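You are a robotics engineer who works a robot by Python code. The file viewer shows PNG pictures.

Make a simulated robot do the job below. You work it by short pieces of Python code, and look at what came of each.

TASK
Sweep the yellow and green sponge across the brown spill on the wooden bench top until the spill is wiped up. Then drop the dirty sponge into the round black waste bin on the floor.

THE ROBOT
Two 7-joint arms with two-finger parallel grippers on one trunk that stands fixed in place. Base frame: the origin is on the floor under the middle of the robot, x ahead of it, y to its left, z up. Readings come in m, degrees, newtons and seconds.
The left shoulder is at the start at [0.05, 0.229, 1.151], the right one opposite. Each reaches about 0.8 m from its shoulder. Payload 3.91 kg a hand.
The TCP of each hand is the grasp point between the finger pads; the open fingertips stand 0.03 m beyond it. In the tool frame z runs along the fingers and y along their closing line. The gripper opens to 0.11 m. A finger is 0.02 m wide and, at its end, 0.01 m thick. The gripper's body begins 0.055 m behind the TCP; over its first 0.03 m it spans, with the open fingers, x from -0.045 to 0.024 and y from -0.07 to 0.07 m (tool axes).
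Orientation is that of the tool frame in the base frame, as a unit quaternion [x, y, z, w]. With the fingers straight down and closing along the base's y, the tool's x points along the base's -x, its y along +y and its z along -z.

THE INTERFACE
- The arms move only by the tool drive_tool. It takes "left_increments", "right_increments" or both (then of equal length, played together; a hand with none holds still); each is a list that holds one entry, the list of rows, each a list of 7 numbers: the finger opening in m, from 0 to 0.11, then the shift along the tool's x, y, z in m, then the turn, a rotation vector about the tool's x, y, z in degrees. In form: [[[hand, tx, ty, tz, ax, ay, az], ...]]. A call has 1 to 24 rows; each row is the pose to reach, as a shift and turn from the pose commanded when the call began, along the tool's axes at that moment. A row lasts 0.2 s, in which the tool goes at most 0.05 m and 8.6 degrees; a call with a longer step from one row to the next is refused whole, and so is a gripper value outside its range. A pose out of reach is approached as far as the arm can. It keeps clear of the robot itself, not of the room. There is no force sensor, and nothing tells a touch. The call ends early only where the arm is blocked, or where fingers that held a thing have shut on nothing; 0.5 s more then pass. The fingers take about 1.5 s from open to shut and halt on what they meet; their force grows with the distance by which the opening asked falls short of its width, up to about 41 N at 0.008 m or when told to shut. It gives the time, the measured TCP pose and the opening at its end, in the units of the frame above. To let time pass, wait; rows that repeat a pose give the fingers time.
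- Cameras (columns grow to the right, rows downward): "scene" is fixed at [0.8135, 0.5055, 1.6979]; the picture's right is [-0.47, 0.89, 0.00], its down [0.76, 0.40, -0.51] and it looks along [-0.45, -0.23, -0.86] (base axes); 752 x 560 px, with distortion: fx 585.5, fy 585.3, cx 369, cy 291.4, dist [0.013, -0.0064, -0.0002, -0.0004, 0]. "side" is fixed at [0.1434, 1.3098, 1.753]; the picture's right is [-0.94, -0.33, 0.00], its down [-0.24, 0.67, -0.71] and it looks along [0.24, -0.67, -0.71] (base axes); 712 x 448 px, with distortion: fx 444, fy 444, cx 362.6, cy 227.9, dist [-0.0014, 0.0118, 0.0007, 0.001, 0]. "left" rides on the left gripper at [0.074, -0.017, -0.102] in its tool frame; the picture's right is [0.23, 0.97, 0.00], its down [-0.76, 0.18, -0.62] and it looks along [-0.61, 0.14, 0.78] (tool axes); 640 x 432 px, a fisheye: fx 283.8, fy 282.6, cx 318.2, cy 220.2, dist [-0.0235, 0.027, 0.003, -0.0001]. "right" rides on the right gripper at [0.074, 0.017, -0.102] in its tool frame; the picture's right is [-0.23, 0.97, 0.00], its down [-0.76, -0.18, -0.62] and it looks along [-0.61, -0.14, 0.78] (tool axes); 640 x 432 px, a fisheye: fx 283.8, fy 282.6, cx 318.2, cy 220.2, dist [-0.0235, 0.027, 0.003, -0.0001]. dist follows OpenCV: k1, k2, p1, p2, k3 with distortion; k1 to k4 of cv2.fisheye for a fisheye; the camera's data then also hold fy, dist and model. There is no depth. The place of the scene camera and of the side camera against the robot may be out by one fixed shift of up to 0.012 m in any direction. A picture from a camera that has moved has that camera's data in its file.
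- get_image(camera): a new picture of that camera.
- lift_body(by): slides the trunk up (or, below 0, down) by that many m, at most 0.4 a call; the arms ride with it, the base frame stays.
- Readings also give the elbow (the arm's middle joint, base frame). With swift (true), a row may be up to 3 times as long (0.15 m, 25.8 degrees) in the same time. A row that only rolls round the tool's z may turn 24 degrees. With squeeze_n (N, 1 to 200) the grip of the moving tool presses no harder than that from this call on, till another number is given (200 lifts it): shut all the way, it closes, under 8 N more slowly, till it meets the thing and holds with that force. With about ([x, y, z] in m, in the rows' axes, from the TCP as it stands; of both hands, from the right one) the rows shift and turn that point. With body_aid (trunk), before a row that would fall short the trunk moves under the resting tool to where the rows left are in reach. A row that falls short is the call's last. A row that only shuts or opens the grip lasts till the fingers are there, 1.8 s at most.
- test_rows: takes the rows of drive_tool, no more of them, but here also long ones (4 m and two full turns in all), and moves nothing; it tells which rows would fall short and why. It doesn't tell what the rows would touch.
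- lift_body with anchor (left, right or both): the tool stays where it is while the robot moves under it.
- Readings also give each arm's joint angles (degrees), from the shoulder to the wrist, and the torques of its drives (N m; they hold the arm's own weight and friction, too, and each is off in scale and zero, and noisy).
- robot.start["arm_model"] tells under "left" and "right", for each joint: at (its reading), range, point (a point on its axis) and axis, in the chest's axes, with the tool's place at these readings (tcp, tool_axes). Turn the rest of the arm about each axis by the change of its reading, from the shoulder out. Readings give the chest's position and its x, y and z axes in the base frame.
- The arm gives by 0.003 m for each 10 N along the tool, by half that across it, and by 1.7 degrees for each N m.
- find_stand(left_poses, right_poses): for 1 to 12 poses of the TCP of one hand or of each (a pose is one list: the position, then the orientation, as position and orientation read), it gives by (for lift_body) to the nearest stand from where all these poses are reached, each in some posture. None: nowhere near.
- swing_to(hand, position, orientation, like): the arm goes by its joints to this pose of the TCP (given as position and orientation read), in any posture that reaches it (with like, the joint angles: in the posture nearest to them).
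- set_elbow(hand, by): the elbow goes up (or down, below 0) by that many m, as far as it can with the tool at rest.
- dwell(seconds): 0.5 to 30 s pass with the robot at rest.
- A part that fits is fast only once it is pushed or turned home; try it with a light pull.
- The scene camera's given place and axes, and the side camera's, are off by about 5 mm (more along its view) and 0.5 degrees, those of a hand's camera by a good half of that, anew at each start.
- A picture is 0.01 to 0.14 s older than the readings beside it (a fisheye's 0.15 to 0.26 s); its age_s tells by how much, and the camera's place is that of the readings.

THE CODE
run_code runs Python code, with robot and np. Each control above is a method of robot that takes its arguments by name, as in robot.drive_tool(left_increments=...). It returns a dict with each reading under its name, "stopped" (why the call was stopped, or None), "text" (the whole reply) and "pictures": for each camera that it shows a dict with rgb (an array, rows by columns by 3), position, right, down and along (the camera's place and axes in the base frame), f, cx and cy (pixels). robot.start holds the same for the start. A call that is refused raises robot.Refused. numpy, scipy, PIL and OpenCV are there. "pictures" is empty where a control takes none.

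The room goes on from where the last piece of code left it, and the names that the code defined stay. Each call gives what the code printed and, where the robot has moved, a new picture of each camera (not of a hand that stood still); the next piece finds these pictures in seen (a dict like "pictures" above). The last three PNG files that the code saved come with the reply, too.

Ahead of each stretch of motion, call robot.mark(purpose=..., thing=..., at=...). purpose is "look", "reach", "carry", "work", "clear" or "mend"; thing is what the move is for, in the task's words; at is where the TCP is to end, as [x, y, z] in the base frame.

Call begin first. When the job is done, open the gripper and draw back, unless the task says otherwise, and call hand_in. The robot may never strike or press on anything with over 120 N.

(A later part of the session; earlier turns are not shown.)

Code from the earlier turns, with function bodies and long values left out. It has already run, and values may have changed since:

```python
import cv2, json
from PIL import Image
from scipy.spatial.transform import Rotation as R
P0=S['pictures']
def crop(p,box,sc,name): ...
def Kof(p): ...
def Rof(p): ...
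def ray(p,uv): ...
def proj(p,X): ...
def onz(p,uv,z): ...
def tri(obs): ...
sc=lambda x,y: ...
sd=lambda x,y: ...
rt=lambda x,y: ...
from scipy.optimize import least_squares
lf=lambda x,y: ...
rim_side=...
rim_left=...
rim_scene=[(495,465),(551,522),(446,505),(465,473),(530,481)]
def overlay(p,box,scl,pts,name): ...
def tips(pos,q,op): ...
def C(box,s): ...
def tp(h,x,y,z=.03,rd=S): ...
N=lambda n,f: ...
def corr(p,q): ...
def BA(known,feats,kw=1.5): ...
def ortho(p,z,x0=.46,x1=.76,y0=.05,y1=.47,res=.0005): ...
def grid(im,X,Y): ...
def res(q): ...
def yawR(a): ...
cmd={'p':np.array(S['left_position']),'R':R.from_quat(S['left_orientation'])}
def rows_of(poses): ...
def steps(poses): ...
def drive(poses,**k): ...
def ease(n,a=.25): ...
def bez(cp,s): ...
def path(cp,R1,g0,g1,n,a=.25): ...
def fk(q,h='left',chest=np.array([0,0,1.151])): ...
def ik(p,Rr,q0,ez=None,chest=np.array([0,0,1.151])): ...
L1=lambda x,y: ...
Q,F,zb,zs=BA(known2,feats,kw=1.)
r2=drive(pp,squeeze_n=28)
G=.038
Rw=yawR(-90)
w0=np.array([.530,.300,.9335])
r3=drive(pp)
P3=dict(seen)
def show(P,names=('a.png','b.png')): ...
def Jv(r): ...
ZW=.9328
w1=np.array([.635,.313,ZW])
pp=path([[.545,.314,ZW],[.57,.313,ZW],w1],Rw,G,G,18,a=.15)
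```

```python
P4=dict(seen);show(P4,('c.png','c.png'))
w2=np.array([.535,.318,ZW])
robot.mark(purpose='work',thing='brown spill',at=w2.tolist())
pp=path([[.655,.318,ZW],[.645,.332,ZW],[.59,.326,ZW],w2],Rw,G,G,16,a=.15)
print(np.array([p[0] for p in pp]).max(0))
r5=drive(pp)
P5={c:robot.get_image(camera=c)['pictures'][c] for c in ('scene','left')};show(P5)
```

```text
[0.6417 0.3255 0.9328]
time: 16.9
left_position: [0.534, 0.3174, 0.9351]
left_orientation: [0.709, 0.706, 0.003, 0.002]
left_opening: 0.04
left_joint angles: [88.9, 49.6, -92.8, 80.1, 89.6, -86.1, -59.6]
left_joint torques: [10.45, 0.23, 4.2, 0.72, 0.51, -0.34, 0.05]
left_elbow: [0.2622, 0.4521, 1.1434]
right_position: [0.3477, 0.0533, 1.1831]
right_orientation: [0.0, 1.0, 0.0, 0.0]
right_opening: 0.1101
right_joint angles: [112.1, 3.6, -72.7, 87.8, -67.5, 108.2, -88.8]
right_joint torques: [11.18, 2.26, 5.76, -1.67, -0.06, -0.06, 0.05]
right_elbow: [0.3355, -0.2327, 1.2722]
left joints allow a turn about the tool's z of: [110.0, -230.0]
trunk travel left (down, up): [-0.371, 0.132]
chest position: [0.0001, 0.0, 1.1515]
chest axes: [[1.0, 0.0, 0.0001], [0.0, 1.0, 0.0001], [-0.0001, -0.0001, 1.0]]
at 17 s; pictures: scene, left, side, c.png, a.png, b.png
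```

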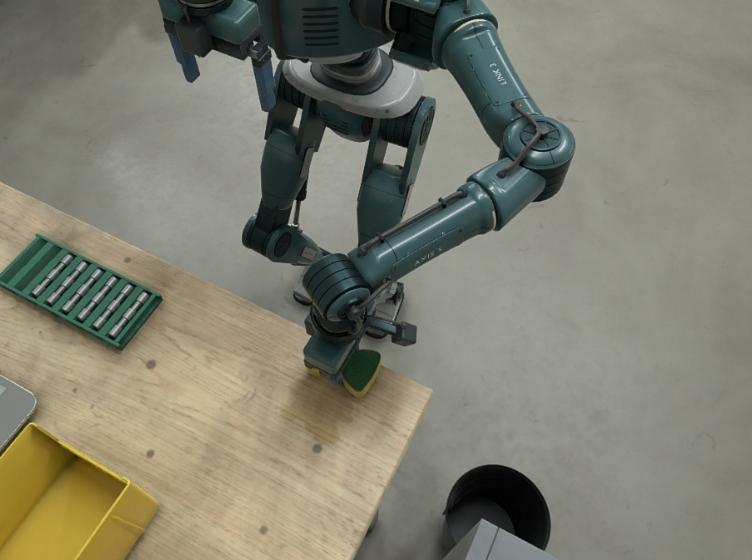

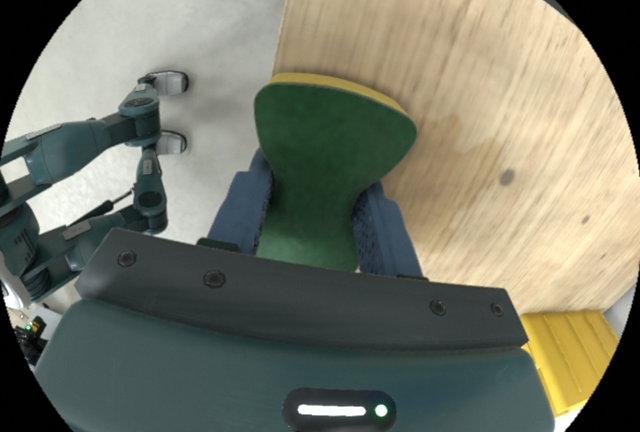

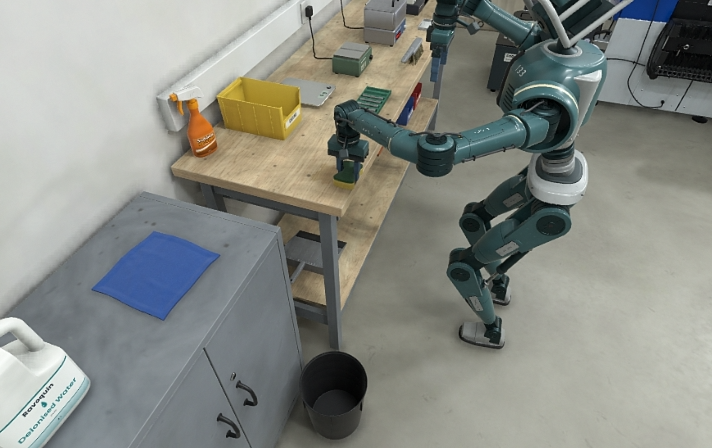

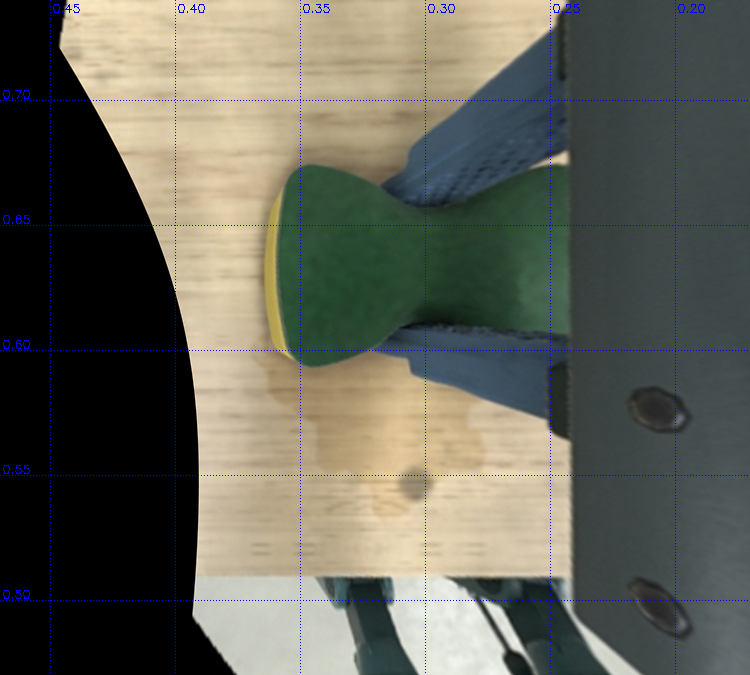

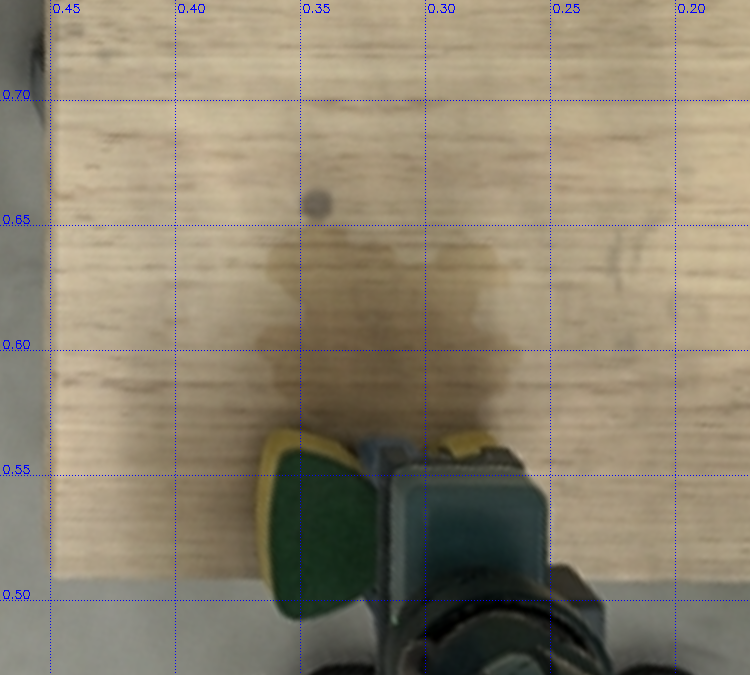

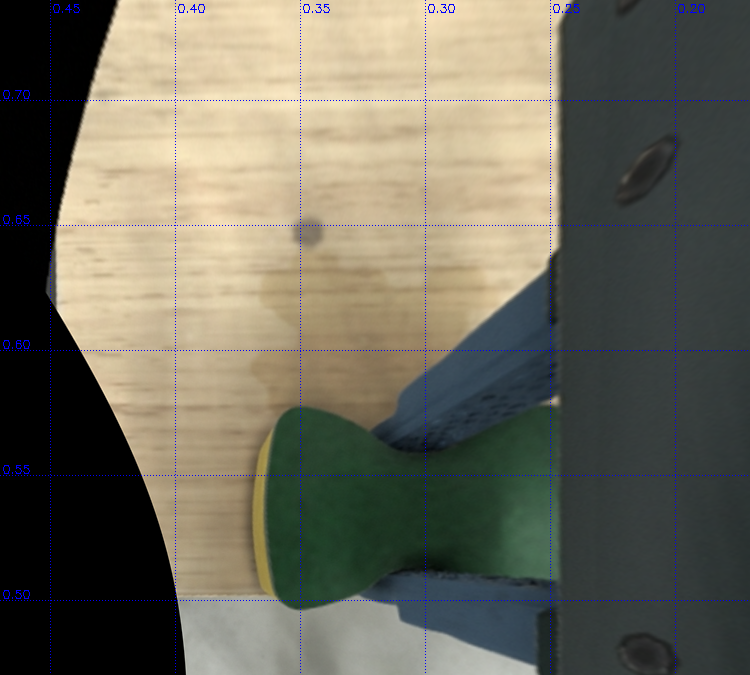

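```python
from scipy.interpolate import CubicSpline, PchipInterpolator
def tint(p,name):
    im,X,Y=ortho(corr(p,Q['scene']),zb,x0=.47,x1=.74,y0=.17,y1=.47,res=.0004)
    f=cv2.GaussianBlur(im.astype(float),(0,0),3);t=np.log((f[...,0]+1)/(f[...,2]+1))
    m=(X>.59)&(X<.63)&(Y>.29)&(Y<.345);o=(X>.665)&(X<.69)&(Y>.27)&(Y<.36)
    print('tint film',t[m].mean(),'outside',t[o].mean())
    v=np.clip((t-.25)/.45*255,0,255).astype(np.uint8);Image.fromarray(grid(np.dstack([v]*3),X,Y)).save(name)
tint(P5['scene'],'a.png')
def wipe(wp,z,n,Rr=None,a=.12):
    W=np.array([cmd['p']]+[[x,y,z] for x,y in wp]);t=np.r_[0,np.cumsum(np.linalg.norm(np.diff(W,axis=0),axis=1))];t/=t[-1]
    return [(p,Rr or cmd['R'],G) for p in PchipInterpolator(t,W)(ease(n,a))]
ZW=.931
robot.mark(purpose='work',thing='brown spill',at=[.535,.32,ZW])
pp=wipe([(.538,.302),(.56,.293),(.625,.293),(.642,.314),(.625,.337),(.565,.337),(.535,.32)],ZW,24)
r6=drive(pp)
P6={c:robot.get_image(camera=c)['pictures'][c] for c in ('scene','left')};show(P6,('c.png','c.png'));tint(P6['scene'],'b.png')
```

```text
tint film 0.4829830610706608 outside 0.30123815174474267
time: 22.0
left_position: [0.5354, 0.321, 0.933]
left_orientation: [0.708, 0.707, 0.004, 0.002]
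left_opening: 0.0402
left_joint angles: [88.5, 49.9, -92.5, 79.9, 89.2, -85.9, -60.0]
left_joint torques: [10.0, -0.03, 3.56, 1.36, 0.83, -0.32, 0.05]
left_elbow: [0.2666, 0.456, 1.1445]
right_position: [0.3475, 0.0534, 1.183]
right_orientation: [0.0, 1.0, 0.0, 0.0]
right_opening: 0.1101
right_joint angles: [112.0, 3.6, -72.8, 87.8, -67.5, 108.1, -88.8]
right_joint torques: [11.07, 2.51, 5.83, -1.45, 0.0, -0.01, 0.05]
right_elbow: [0.3355, -0.2327, 1.2722]
left joints allow a turn about the tool's z of: [110.0, -230.0]
trunk travel left (down, up): [-0.371, 0.132]
chest position: [0.0, 0.0001, 1.1518]
chest axes: [[1.0, 0.0, 0.0002], [0.0, 1.0, 0.0001], [-0.0002, -0.0001, 1.0]]
tint film 0.4545021091035754 outside 0.3004229347662242
at 22 s; pictures: scene, left, side, a.png, c.png, b.png
```

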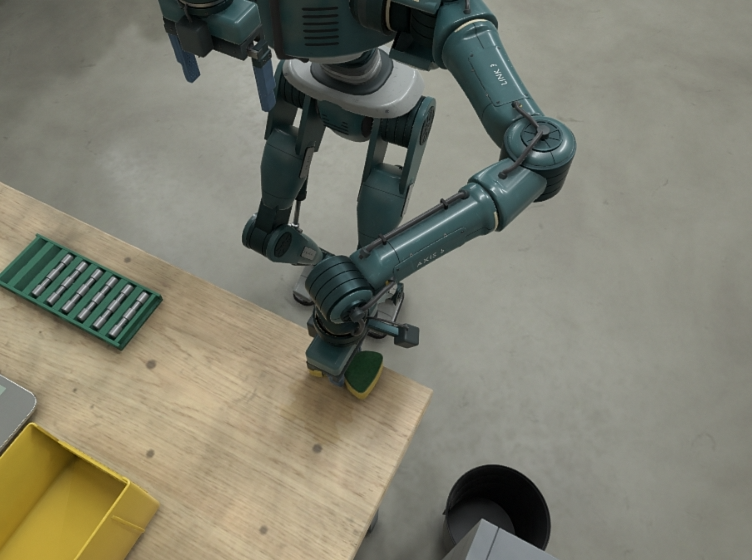

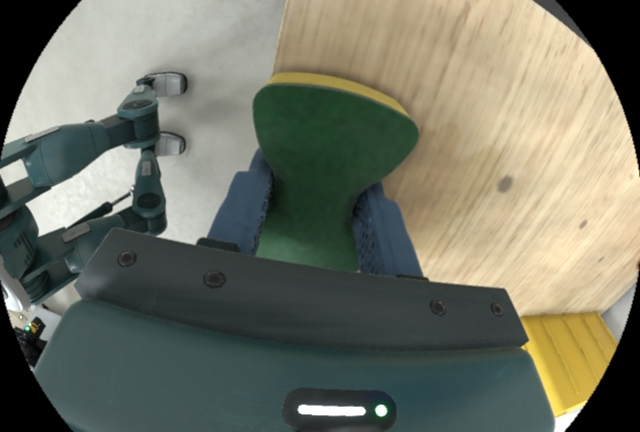

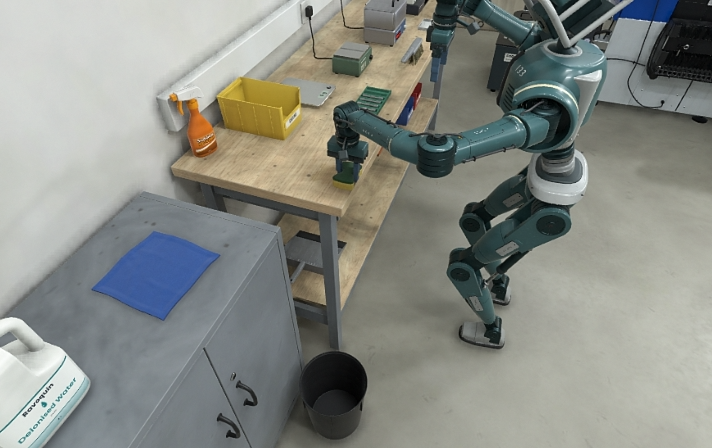

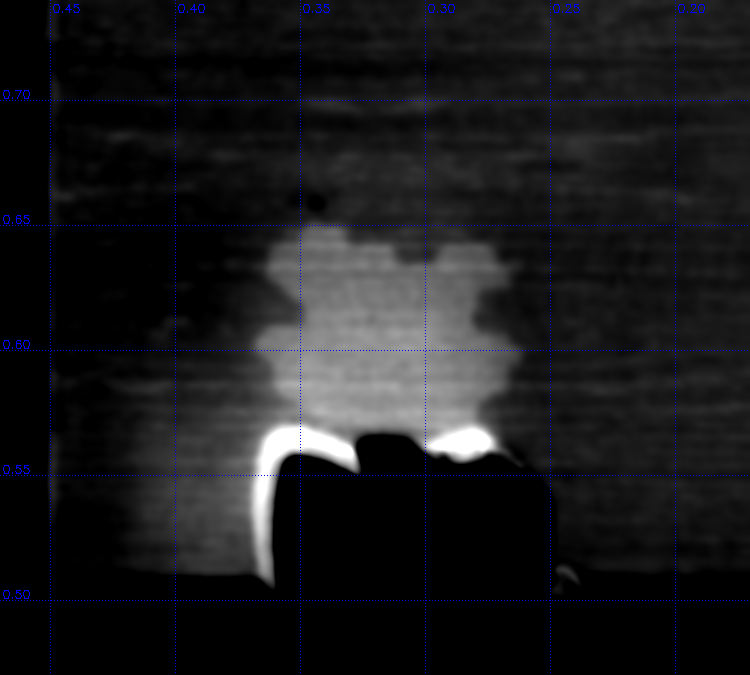

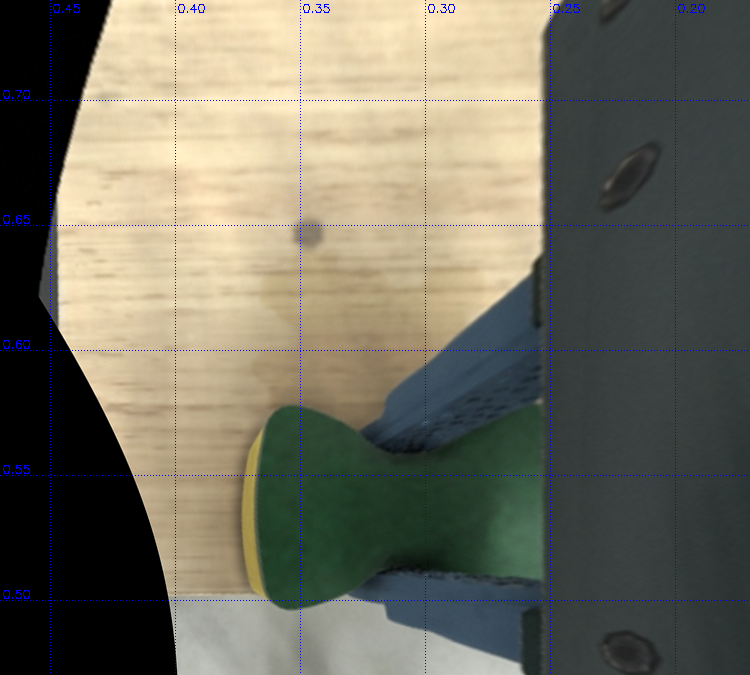

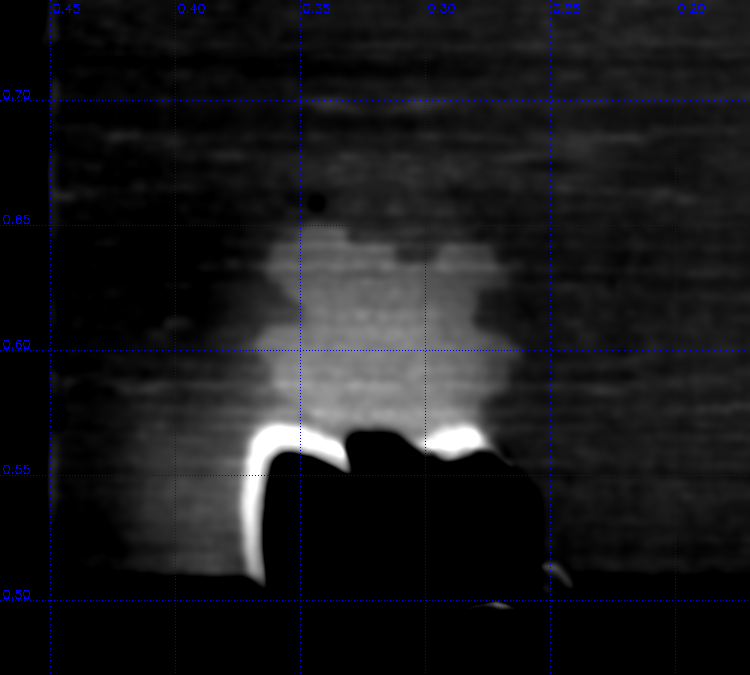

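```python
def tmap(p):
    im,X,Y=ortho(corr(p,Q['scene']),zb,x0=.47,x1=.74,y0=.17,y1=.47,res=.0004)
    f=cv2.GaussianBlur(im.astype(float),(0,0),4);return np.log((f[...,0]+1)/(f[...,2]+1)),X,Y
t5,X,Y=tmap(P5['scene']);t6,_,_=tmap(P6['scene']);d=t5-t6
v=np.clip((d+.02)/.09*255,0,255).astype(np.uint8);Image.fromarray(grid(np.dstack([v]*3),X,Y)).save('a.png')
for y in np.arange(.24,.39,.01):
    m=(X>.59)&(X<.635)&(abs(Y-y)<.005);print(round(y,2),round(t5[m].mean(),3),round(t6[m].mean(),3),round(d[m].mean(),3))
```

```text
0.24 0.289 0.287 0.002
0.25 0.282 0.281 0.001
0.26 0.286 0.284 0.002
0.27 0.348 0.326 0.022
0.28 0.413 0.381 0.032
0.29 0.455 0.421 0.035
0.3 0.475 0.443 0.033
0.31 0.479 0.453 0.026
0.32 0.48 0.454 0.026
0.33 0.484 0.456 0.027
0.34 0.479 0.453 0.026
0.35 0.454 0.437 0.017
0.36 0.398 0.392 0.006
0.37 0.317 0.324 -0.007
0.38 0.279 0.286 -0.007
0.39 0.261 0.262 -0.001
at 22 s; pictures: a.png
```

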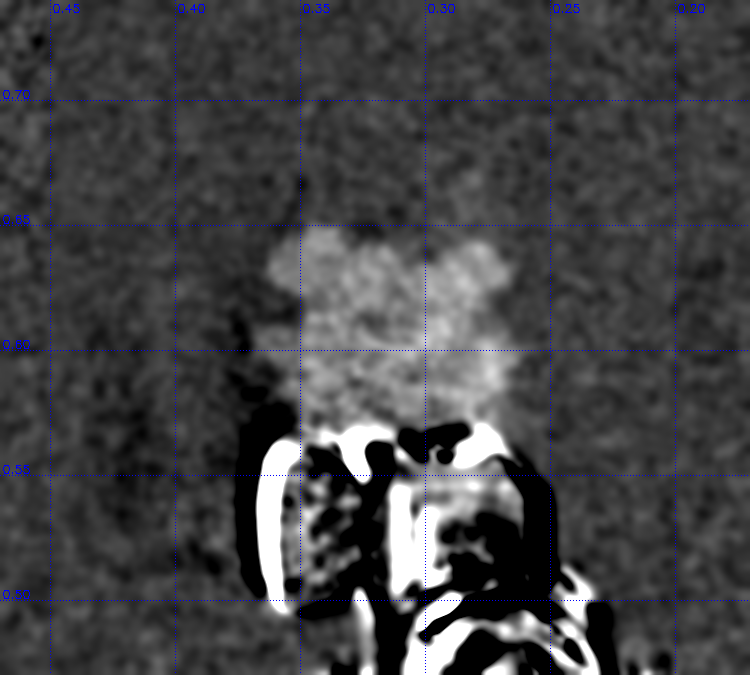

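```python
def res(q):
    r=[]
    for c,pts in (('side',rim_side),('left',rim_left),('scene',rim_scene)):
        for uv in pts: r.append(np.linalg.norm(onz(corr(P0[c],Q[c]),uv,q[2])[:2]-q[:2])-q[3])
    return r
BIN=least_squares(res,[.4,.7,.3,.12]).x;print(BIN)
az=np.radians(60)
Rb=R.from_rotvec(np.radians(32)*np.array([np.sin(az),-np.cos(az),0]))*yawR(-120)
print(Rb.as_matrix().T)
b0=np.r_[BIN[:2]-.022*Rb.apply([0,0,1])[:2],.73]
pp=path([[.535,.32,1.03],[.47,.50,1.03],[.44,.68,1.0],b0],Rb,G,G,18,a=.3)
print(steps(pp));q=np.array(r6['left_joint angles'])
for p,rr,g in pp:
    q,e,el=ik(p,rr,q);print(p,fk(q)[2][5],el,q.round(0),round(e,3))
print(robot.test_rows(left_increments=[rows_of(pp)])['text'])
```

```text
[0.4789 0.6599 0.2674 0.1192]
[[ 0.424   0.7344  0.5299]
 [ 0.866  -0.5     0.    ]
 [ 0.265   0.4589 -0.848 ]]
(np.float64(0.044892206895948764), np.float64(3.459786711051493))
[0.535  0.32   0.9324] [0.5349 0.3197 1.1224] [0.2659 0.4522 1.1435] [ 88.  50. -93.  80.  89. -86. -60.] 0.0
[0.5347 0.3207 0.9411] [0.5342 0.3188 1.1311] [0.2655 0.4527 1.1471] [ 89.  50. -92.  80.  89. -87. -60.] 0.0
[0.5325 0.327  0.9599] [0.5309 0.3215 1.1498] [0.2621 0.4559 1.1549] [ 91.  51. -92.  81.  89. -89. -61.] 0.0
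[0.5255 0.3481 0.9826] [0.5221 0.3368 1.1722] [0.2507 0.4658 1.1639] [ 94.  53. -92.  83.  89. -92. -64.] 0.0
[0.5141 0.3844 0.9986] [0.5081 0.3656 1.1875] [0.231  0.4808 1.1692] [ 96.  58. -92.  84.  87. -94. -69.] 0.0
[0.5016 0.4269 1.0048] [0.4925 0.4003 1.1927] [0.2083 0.4956 1.1701] [ 97.  63. -93.  85.  84. -95. -76.] 0.0
[0.4899 0.4702 1.0028] [0.4774 0.436  1.1893] [0.1863 0.5076 1.1679] [ 98.  67. -93.  85.  81. -93. -83.] 0.0
[0.4795 0.5128 0.9934] [0.4633 0.4711 1.1781] [0.1665 0.5167 1.1637] [ 97.  72. -94.  84.  78. -91. -90.] 0.0
[0.4709 0.5533 0.9761] [0.4507 0.5044 1.1586] [0.1507 0.5228 1.1586] [ 95.  75. -96.  82.  76. -86. -97.] 0.0
[0.4646 0.5894 0.9502] [0.4402 0.5335 1.1301] [0.1406 0.5261 1.1527] [  93.   77.  -97.   79.   74.  -79. -102.] 0.0
[0.4613 0.6183 0.9161] [0.4324 0.5557 1.0931] [0.1379 0.5269 1.1459] [  89.   77.  -99.   76.   72.  -71. -106.] 0.0
[0.4609 0.638  0.8758] [0.4274 0.5691 1.0497] [0.1431 0.525  1.137 ] [  84.   76. -102.   72.   71.  -62. -108.] 0.0
[0.463  0.649  0.8324] [0.4245 0.5741 1.0028] [0.155  0.5202 1.1245] [  78.   73. -104.   67.   70.  -53. -107.] 0.0
[0.4663 0.6527 0.7915] [0.4232 0.5726 0.9583] [0.17   0.5124 1.1087] [  73.   69. -106.   62.   68.  -46. -106.] 0.0
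[0.4696 0.6523 0.7596] [0.4228 0.5684 0.9236] [0.1831 0.5036 1.0931] [  69.   66. -107.   58.   66.  -40. -103.] 0.0
[0.4719 0.6508 0.7399] [0.4227 0.5647 0.9019] [0.1916 0.4967 1.0817] [  66.   63. -108.   55.   65.  -37. -102.] 0.0
[0.4729 0.65   0.7314] [0.4227 0.5629 0.8926] [0.1952 0.4933 1.0764] [  65.   62. -108.   53.   65.  -36. -101.] 0.0
[0.4731 0.6498 0.73  ] [0.4227 0.5626 0.8911] [0.1958 0.4927 1.0755] [  65.   62. -108.   53.   64.  -36. -101.] 0.0
every row is in reach
at 22 s; pictures: scene, side
```

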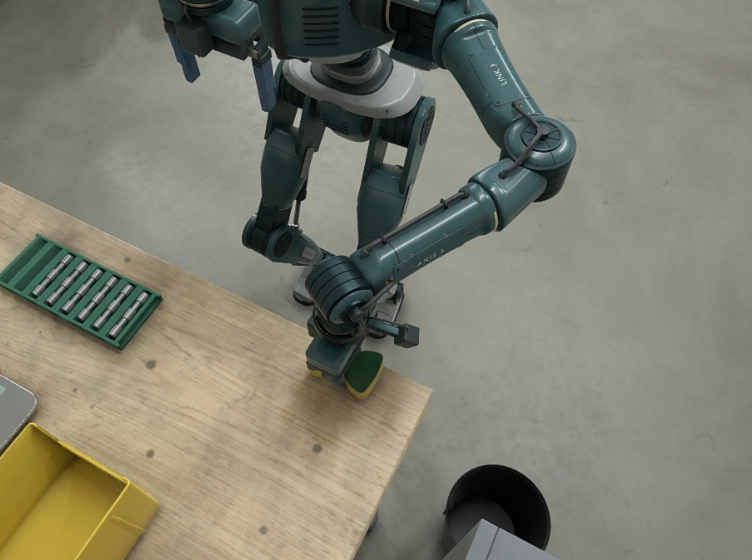

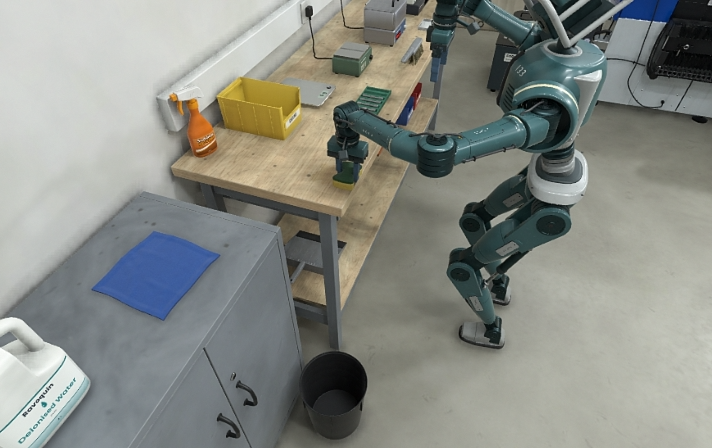

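```python
b0[0]-=.003
pp=path([[.535,.32,1.03],[.47,.50,1.03],[.44,.68,1.0],b0],Rb,G,G,18,a=.3)
robot.mark(purpose='carry',thing='dirty sponge to the round black waste bin',at=[b0[0],b0[1],.42])
r7=drive(pp)
P7={c:robot.get_image(camera=c)['pictures'][c] for c in ('scene','left','side')};show(P7,('a.png',));tint(P7['scene'],'b.png')
```

```text
time: 25.9
left_position: [0.4699, 0.6496, 0.7303]
left_orientation: [0.832, 0.482, 0.238, -0.138]
left_opening: 0.0398
left_joint angles: [64.0, 62.2, -106.7, 53.9, 63.4, -36.2, -100.5]
left_joint torques: [9.4, 4.97, 3.11, -1.32, -0.07, 0.19, 0.02]
left_elbow: [0.1891, 0.4944, 1.0757]
right_position: [0.3478, 0.0534, 1.1829]
right_orientation: [0.0, 1.0, 0.0, 0.0]
right_opening: 0.1101
right_joint angles: [111.9, 3.7, -72.9, 88.0, -67.7, 108.0, -88.7]
right_joint torques: [11.55, 2.13, 6.03, -1.59, -0.02, 0.01, 0.04]
right_elbow: [0.3336, -0.2331, 1.2716]
left joints allow a turn about the tool's z of: [70.0, -280.0]
trunk travel left (down, up): [-0.371, 0.132]
chest position: [0.0004, 0.0, 1.1518]
chest axes: [[1.0, 0.0, 0.0], [0.0, 1.0, 0.0], [0.0, 0.0, 1.0]]
tint film 0.32336733378702887 outside 0.28309970300724613
at 26 s; pictures: scene, left, side, a.png, b.png
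```

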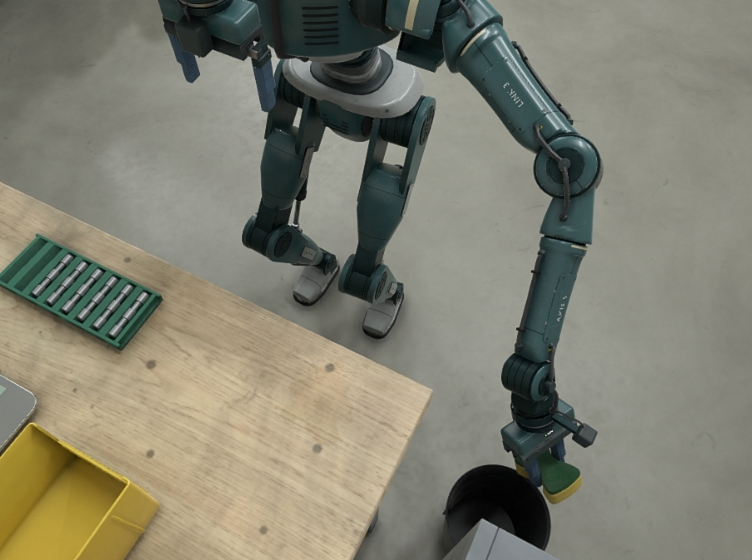

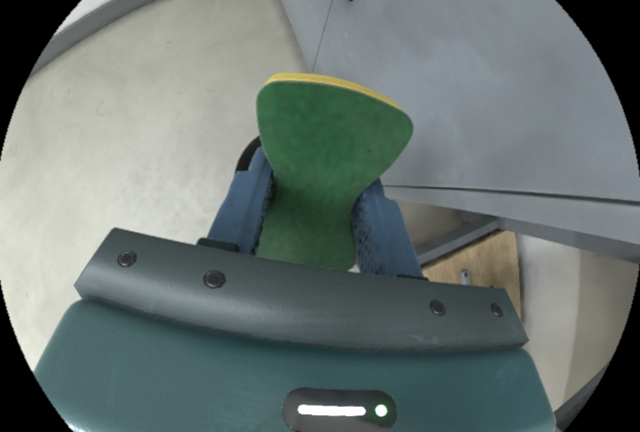

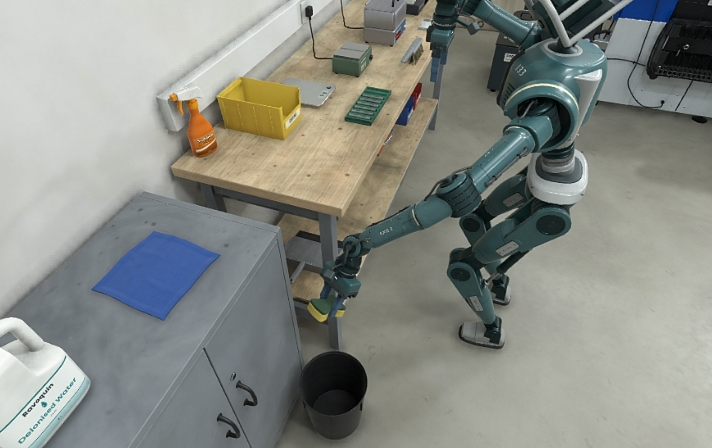

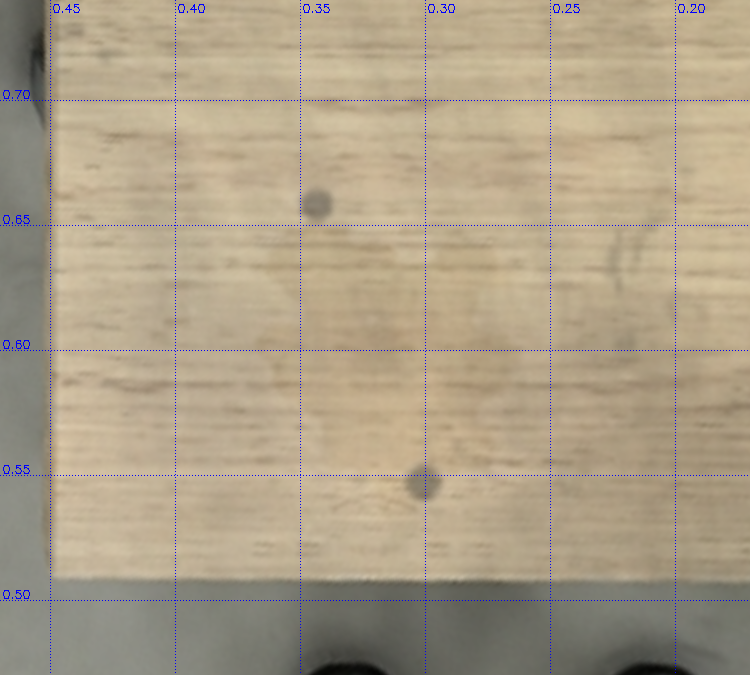

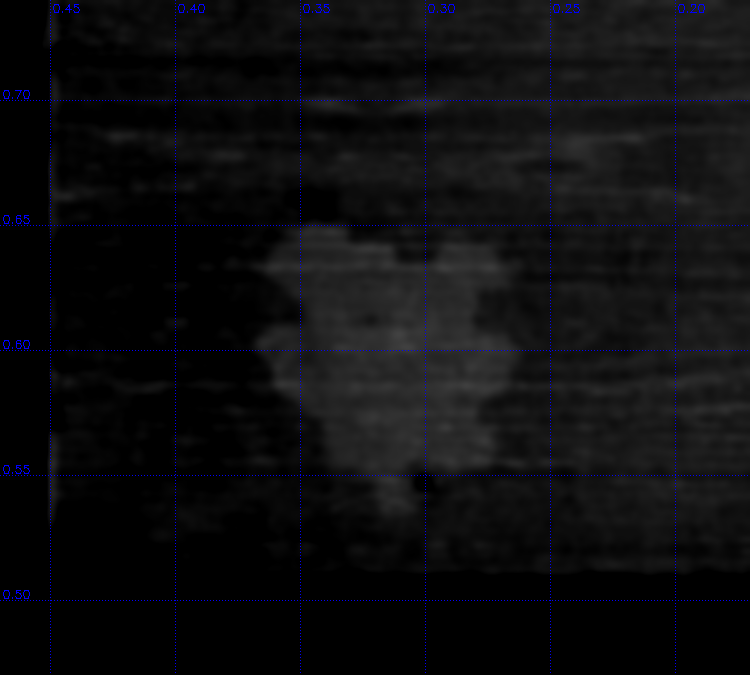

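```python
r8=robot.lift_body(by=-.31);print(r8['text']);cmd['p']=cmd['p']+[0,0,-.31]
P8={c:robot.get_image(camera=c)['pictures'][c] for c in ('scene','left','side')};tint(P8['scene'],'b.png')
circ=[[BIN[0]+BIN[3]*np.cos(a),BIN[1]+BIN[3]*np.sin(a),BIN[2]] for a in np.linspace(0,6.28,24)]
sp=tp('left',0,0,.022,rd=r8);print('sponge',sp)
overlay(corr(P8['side'],Q['side']),(270,290,410,448),5,circ+[sp,[*sp[:2],BIN[2]]],'a.png')
```

```text
time: 30.0
left_position: [0.4704, 0.6507, 0.4204]
left_orientation: [0.832, 0.482, 0.238, -0.139]
left_opening: 0.0398
left_joint angles: [65.3, 62.2, -108.7, 54.2, 64.1, -35.9, -100.1]
left_joint torques: [9.0, 4.42, 2.96, -1.67, -0.08, 0.24, 0.02]
left_elbow: [0.1945, 0.497, 0.7685]
right_position: [0.3487, 0.0535, 0.8735]
right_orientation: [0.0, 1.0, 0.0, 0.0]
right_opening: 0.1101
right_joint angles: [112.0, 3.7, -72.9, 87.9, -67.6, 108.0, -88.9]
right_joint torques: [11.21, 2.95, 5.39, -1.23, -0.08, -0.09, 0.05]
right_elbow: [0.3352, -0.23, 0.9642]
trunk travel left (down, up): [-0.061, 0.442]
chest position: [-0.0007, 0.0014, 0.8417]
chest axes: [[1.0, 0.0, 0.0], [0.0, 1.0, 0.0], [0.0, 0.0, 1.0]]
tint film 0.3067073314841889 outside 0.2826576966215755
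sponge [0.4762 0.6608 0.4017]
at 30 s; pictures: scene, right, left, side, b.png, a.png
```

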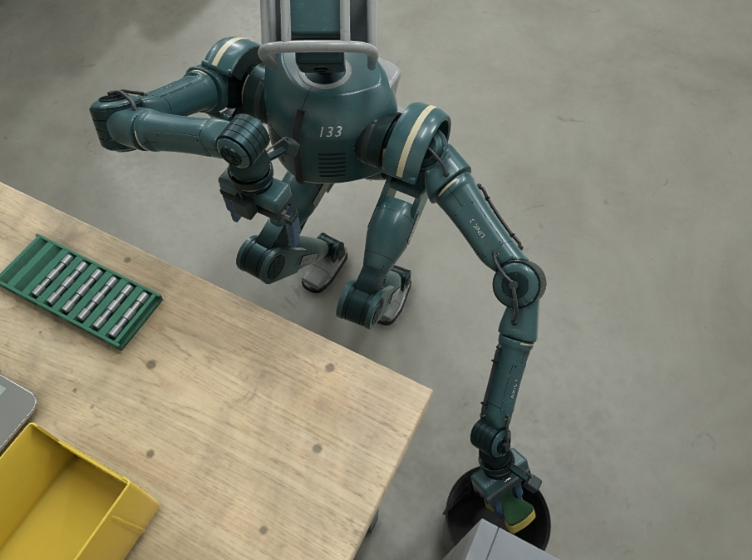

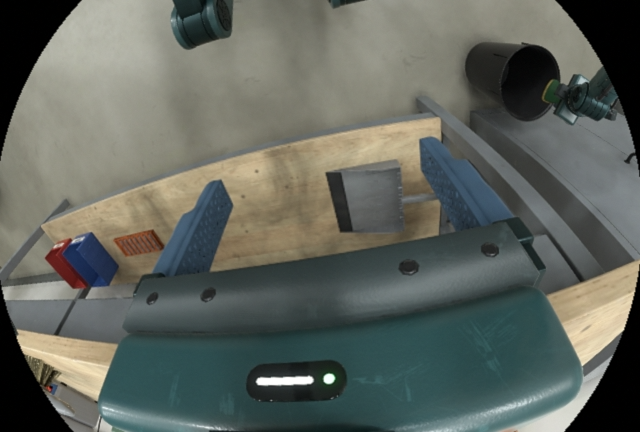

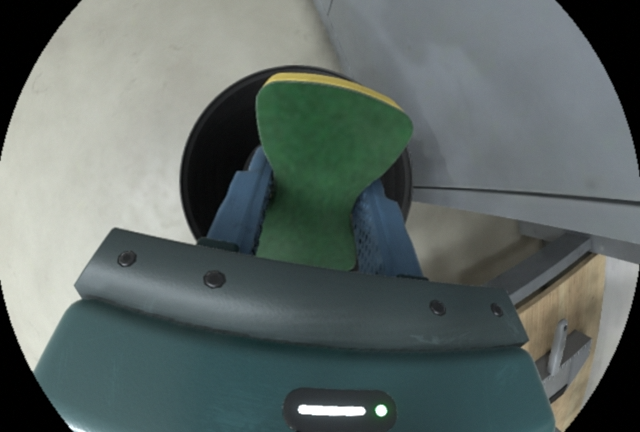

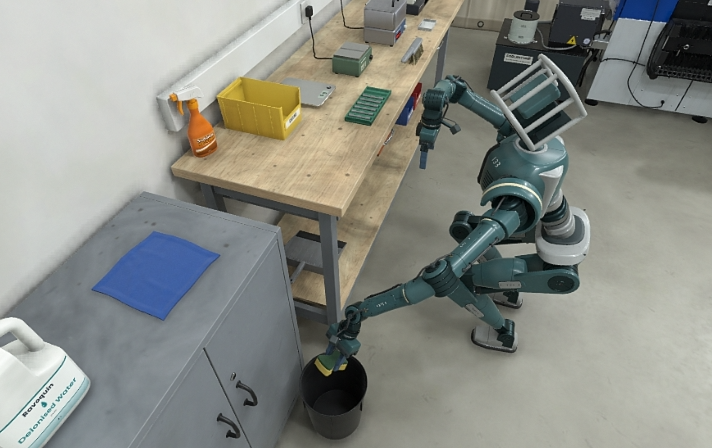

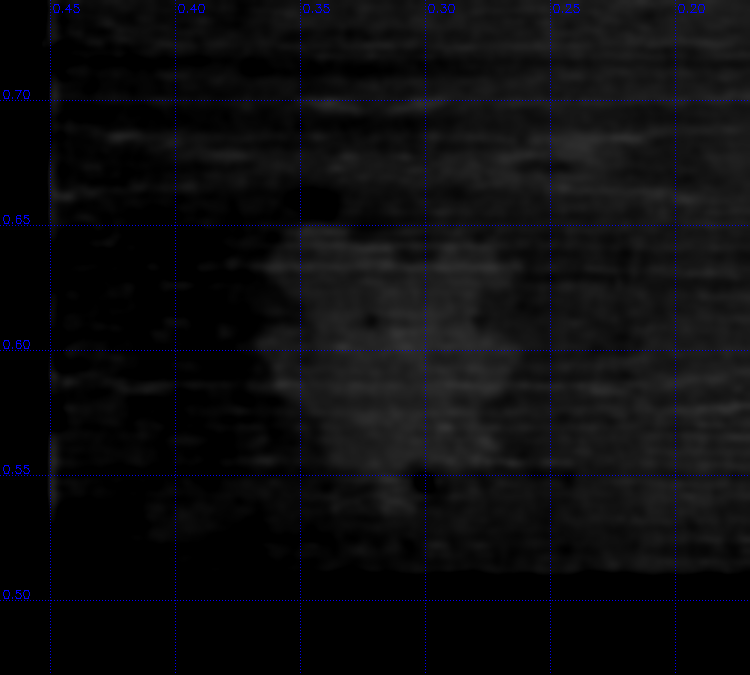

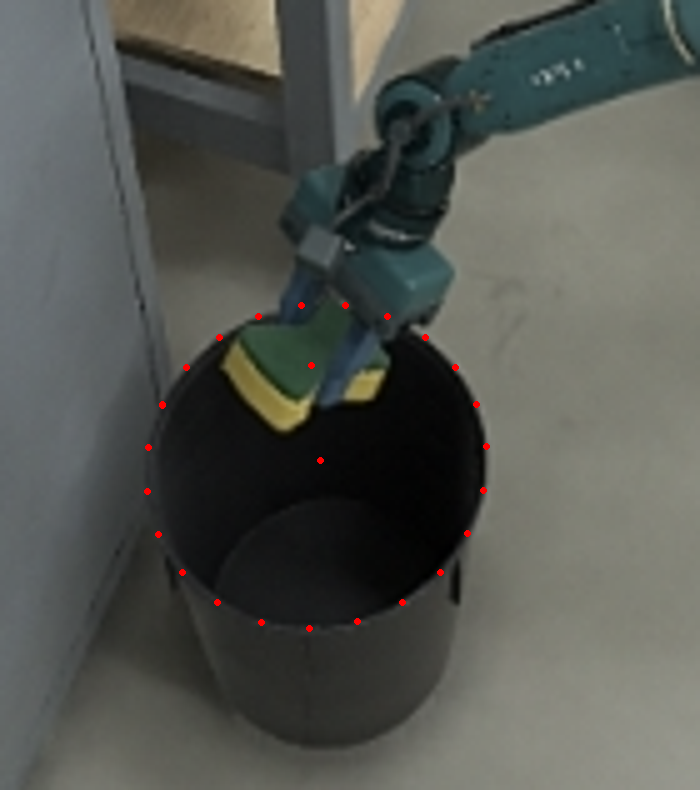

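```python
up=np.array([.40,.60,.60])
robot.mark(purpose='clear',thing='dirty sponge',at=up.tolist())
pp=[(cmd['p'].copy(),Rb,.11)]+path([[.46,.64,.50],up],Rb,.11,.11,8,a=.35)
print(steps(pp));t=robot.test_rows(left_increments=[rows_of(pp)])['text'];print(t)
if 'every row' in t:
    r9=drive(pp)
    P9={c:robot.get_image(camera=c)['pictures'][c] for c in ('scene','left','side')};tint(P9['scene'],'b.png')
    overlay(corr(P9['side'],Q['side']),(270,290,410,448),5,circ,'a.png')
```

```text
(np.float64(0.03867484728839825), np.float64(2.385416011097637e-15))
every row is in reach
time: 33.0
left_position: [0.3978, 0.5995, 0.6017]
left_orientation: [0.831, 0.482, 0.239, -0.138]
left_opening: 0.1097
left_joint angles: [82.9, 92.1, -97.4, 101.3, 54.7, -67.1, -99.6]
left_joint torques: [5.7, 1.01, 5.57, 0.2, -0.24, 0.07, 0.05]
left_elbow: [0.0571, 0.5374, 0.8379]
right_position: [0.348, 0.0537, 0.8715]
right_orientation: [0.0, 1.0, 0.0, 0.0]
right_opening: 0.1101
right_joint angles: [111.9, 3.7, -72.9, 87.9, -67.6, 108.0, -88.9]
right_joint torques: [11.6, 2.6, 5.41, -1.52, 0.03, 0.02, 0.05]
right_elbow: [0.3363, -0.2312, 0.9626]
left joints allow a turn about the tool's z of: [70.0, -270.0]
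trunk travel left (down, up): [-0.061, 0.442]
chest position: [-0.0008, 0.0014, 0.8417]
chest axes: [[1.0, 0.0, 0.0001], [0.0, 1.0, 0.0], [-0.0001, 0.0, 1.0]]
tint film 0.2963519294583387 outside 0.2831527311314609
at 33 s; pictures: scene, left, side, b.png, a.png
```

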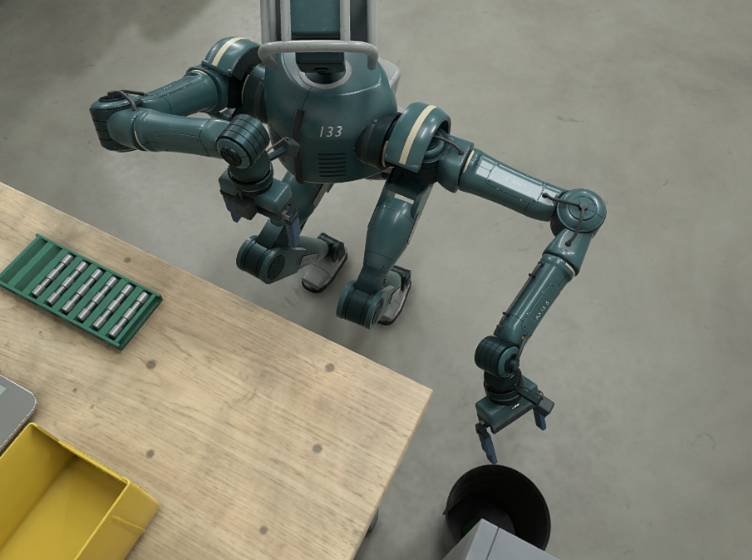

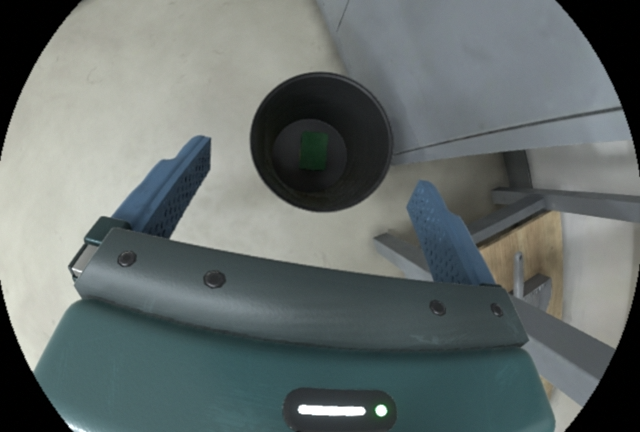

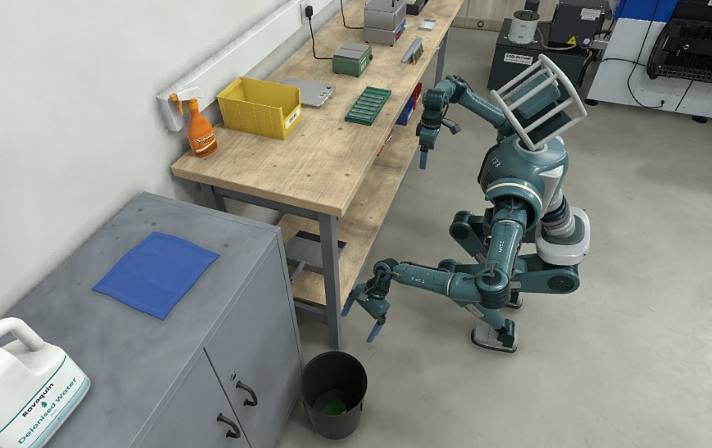

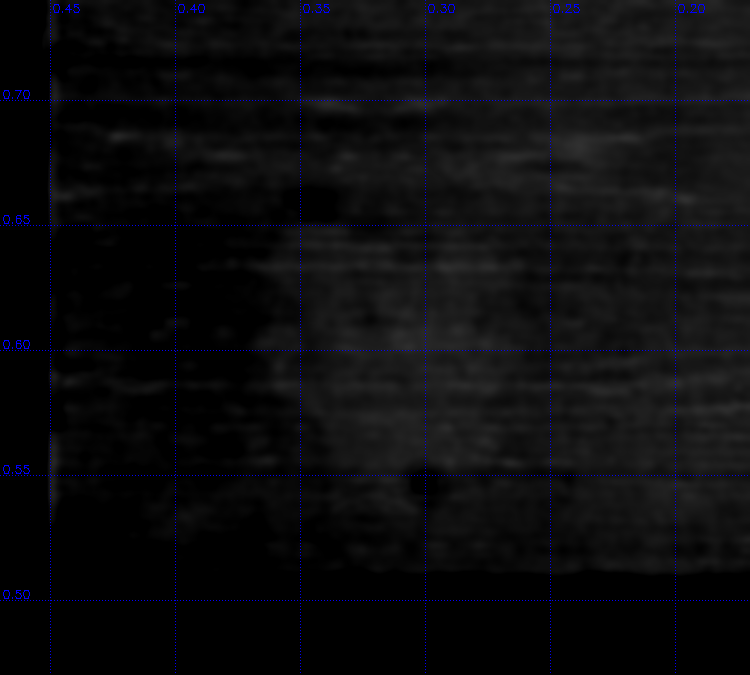

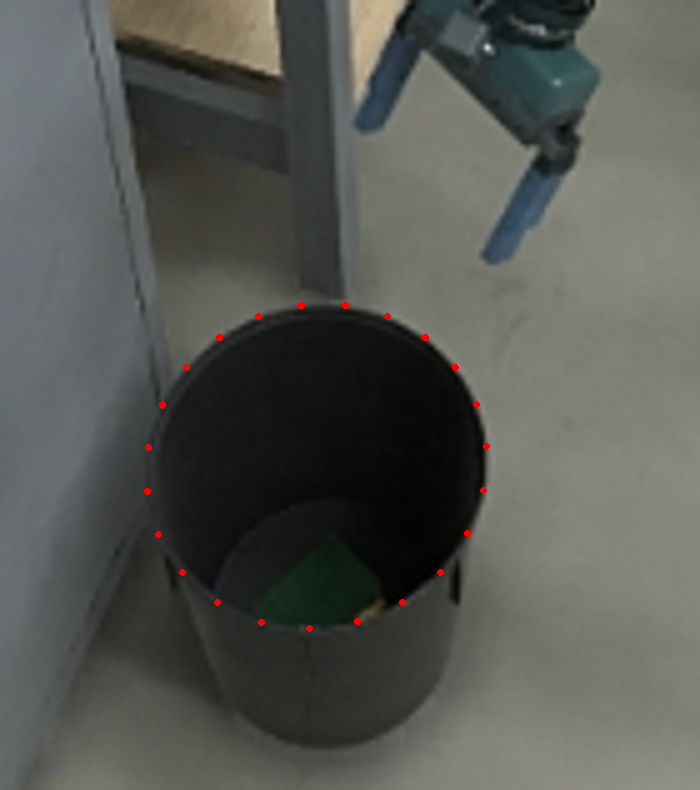

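Request:
hand_in()

```text
Handed in.
```

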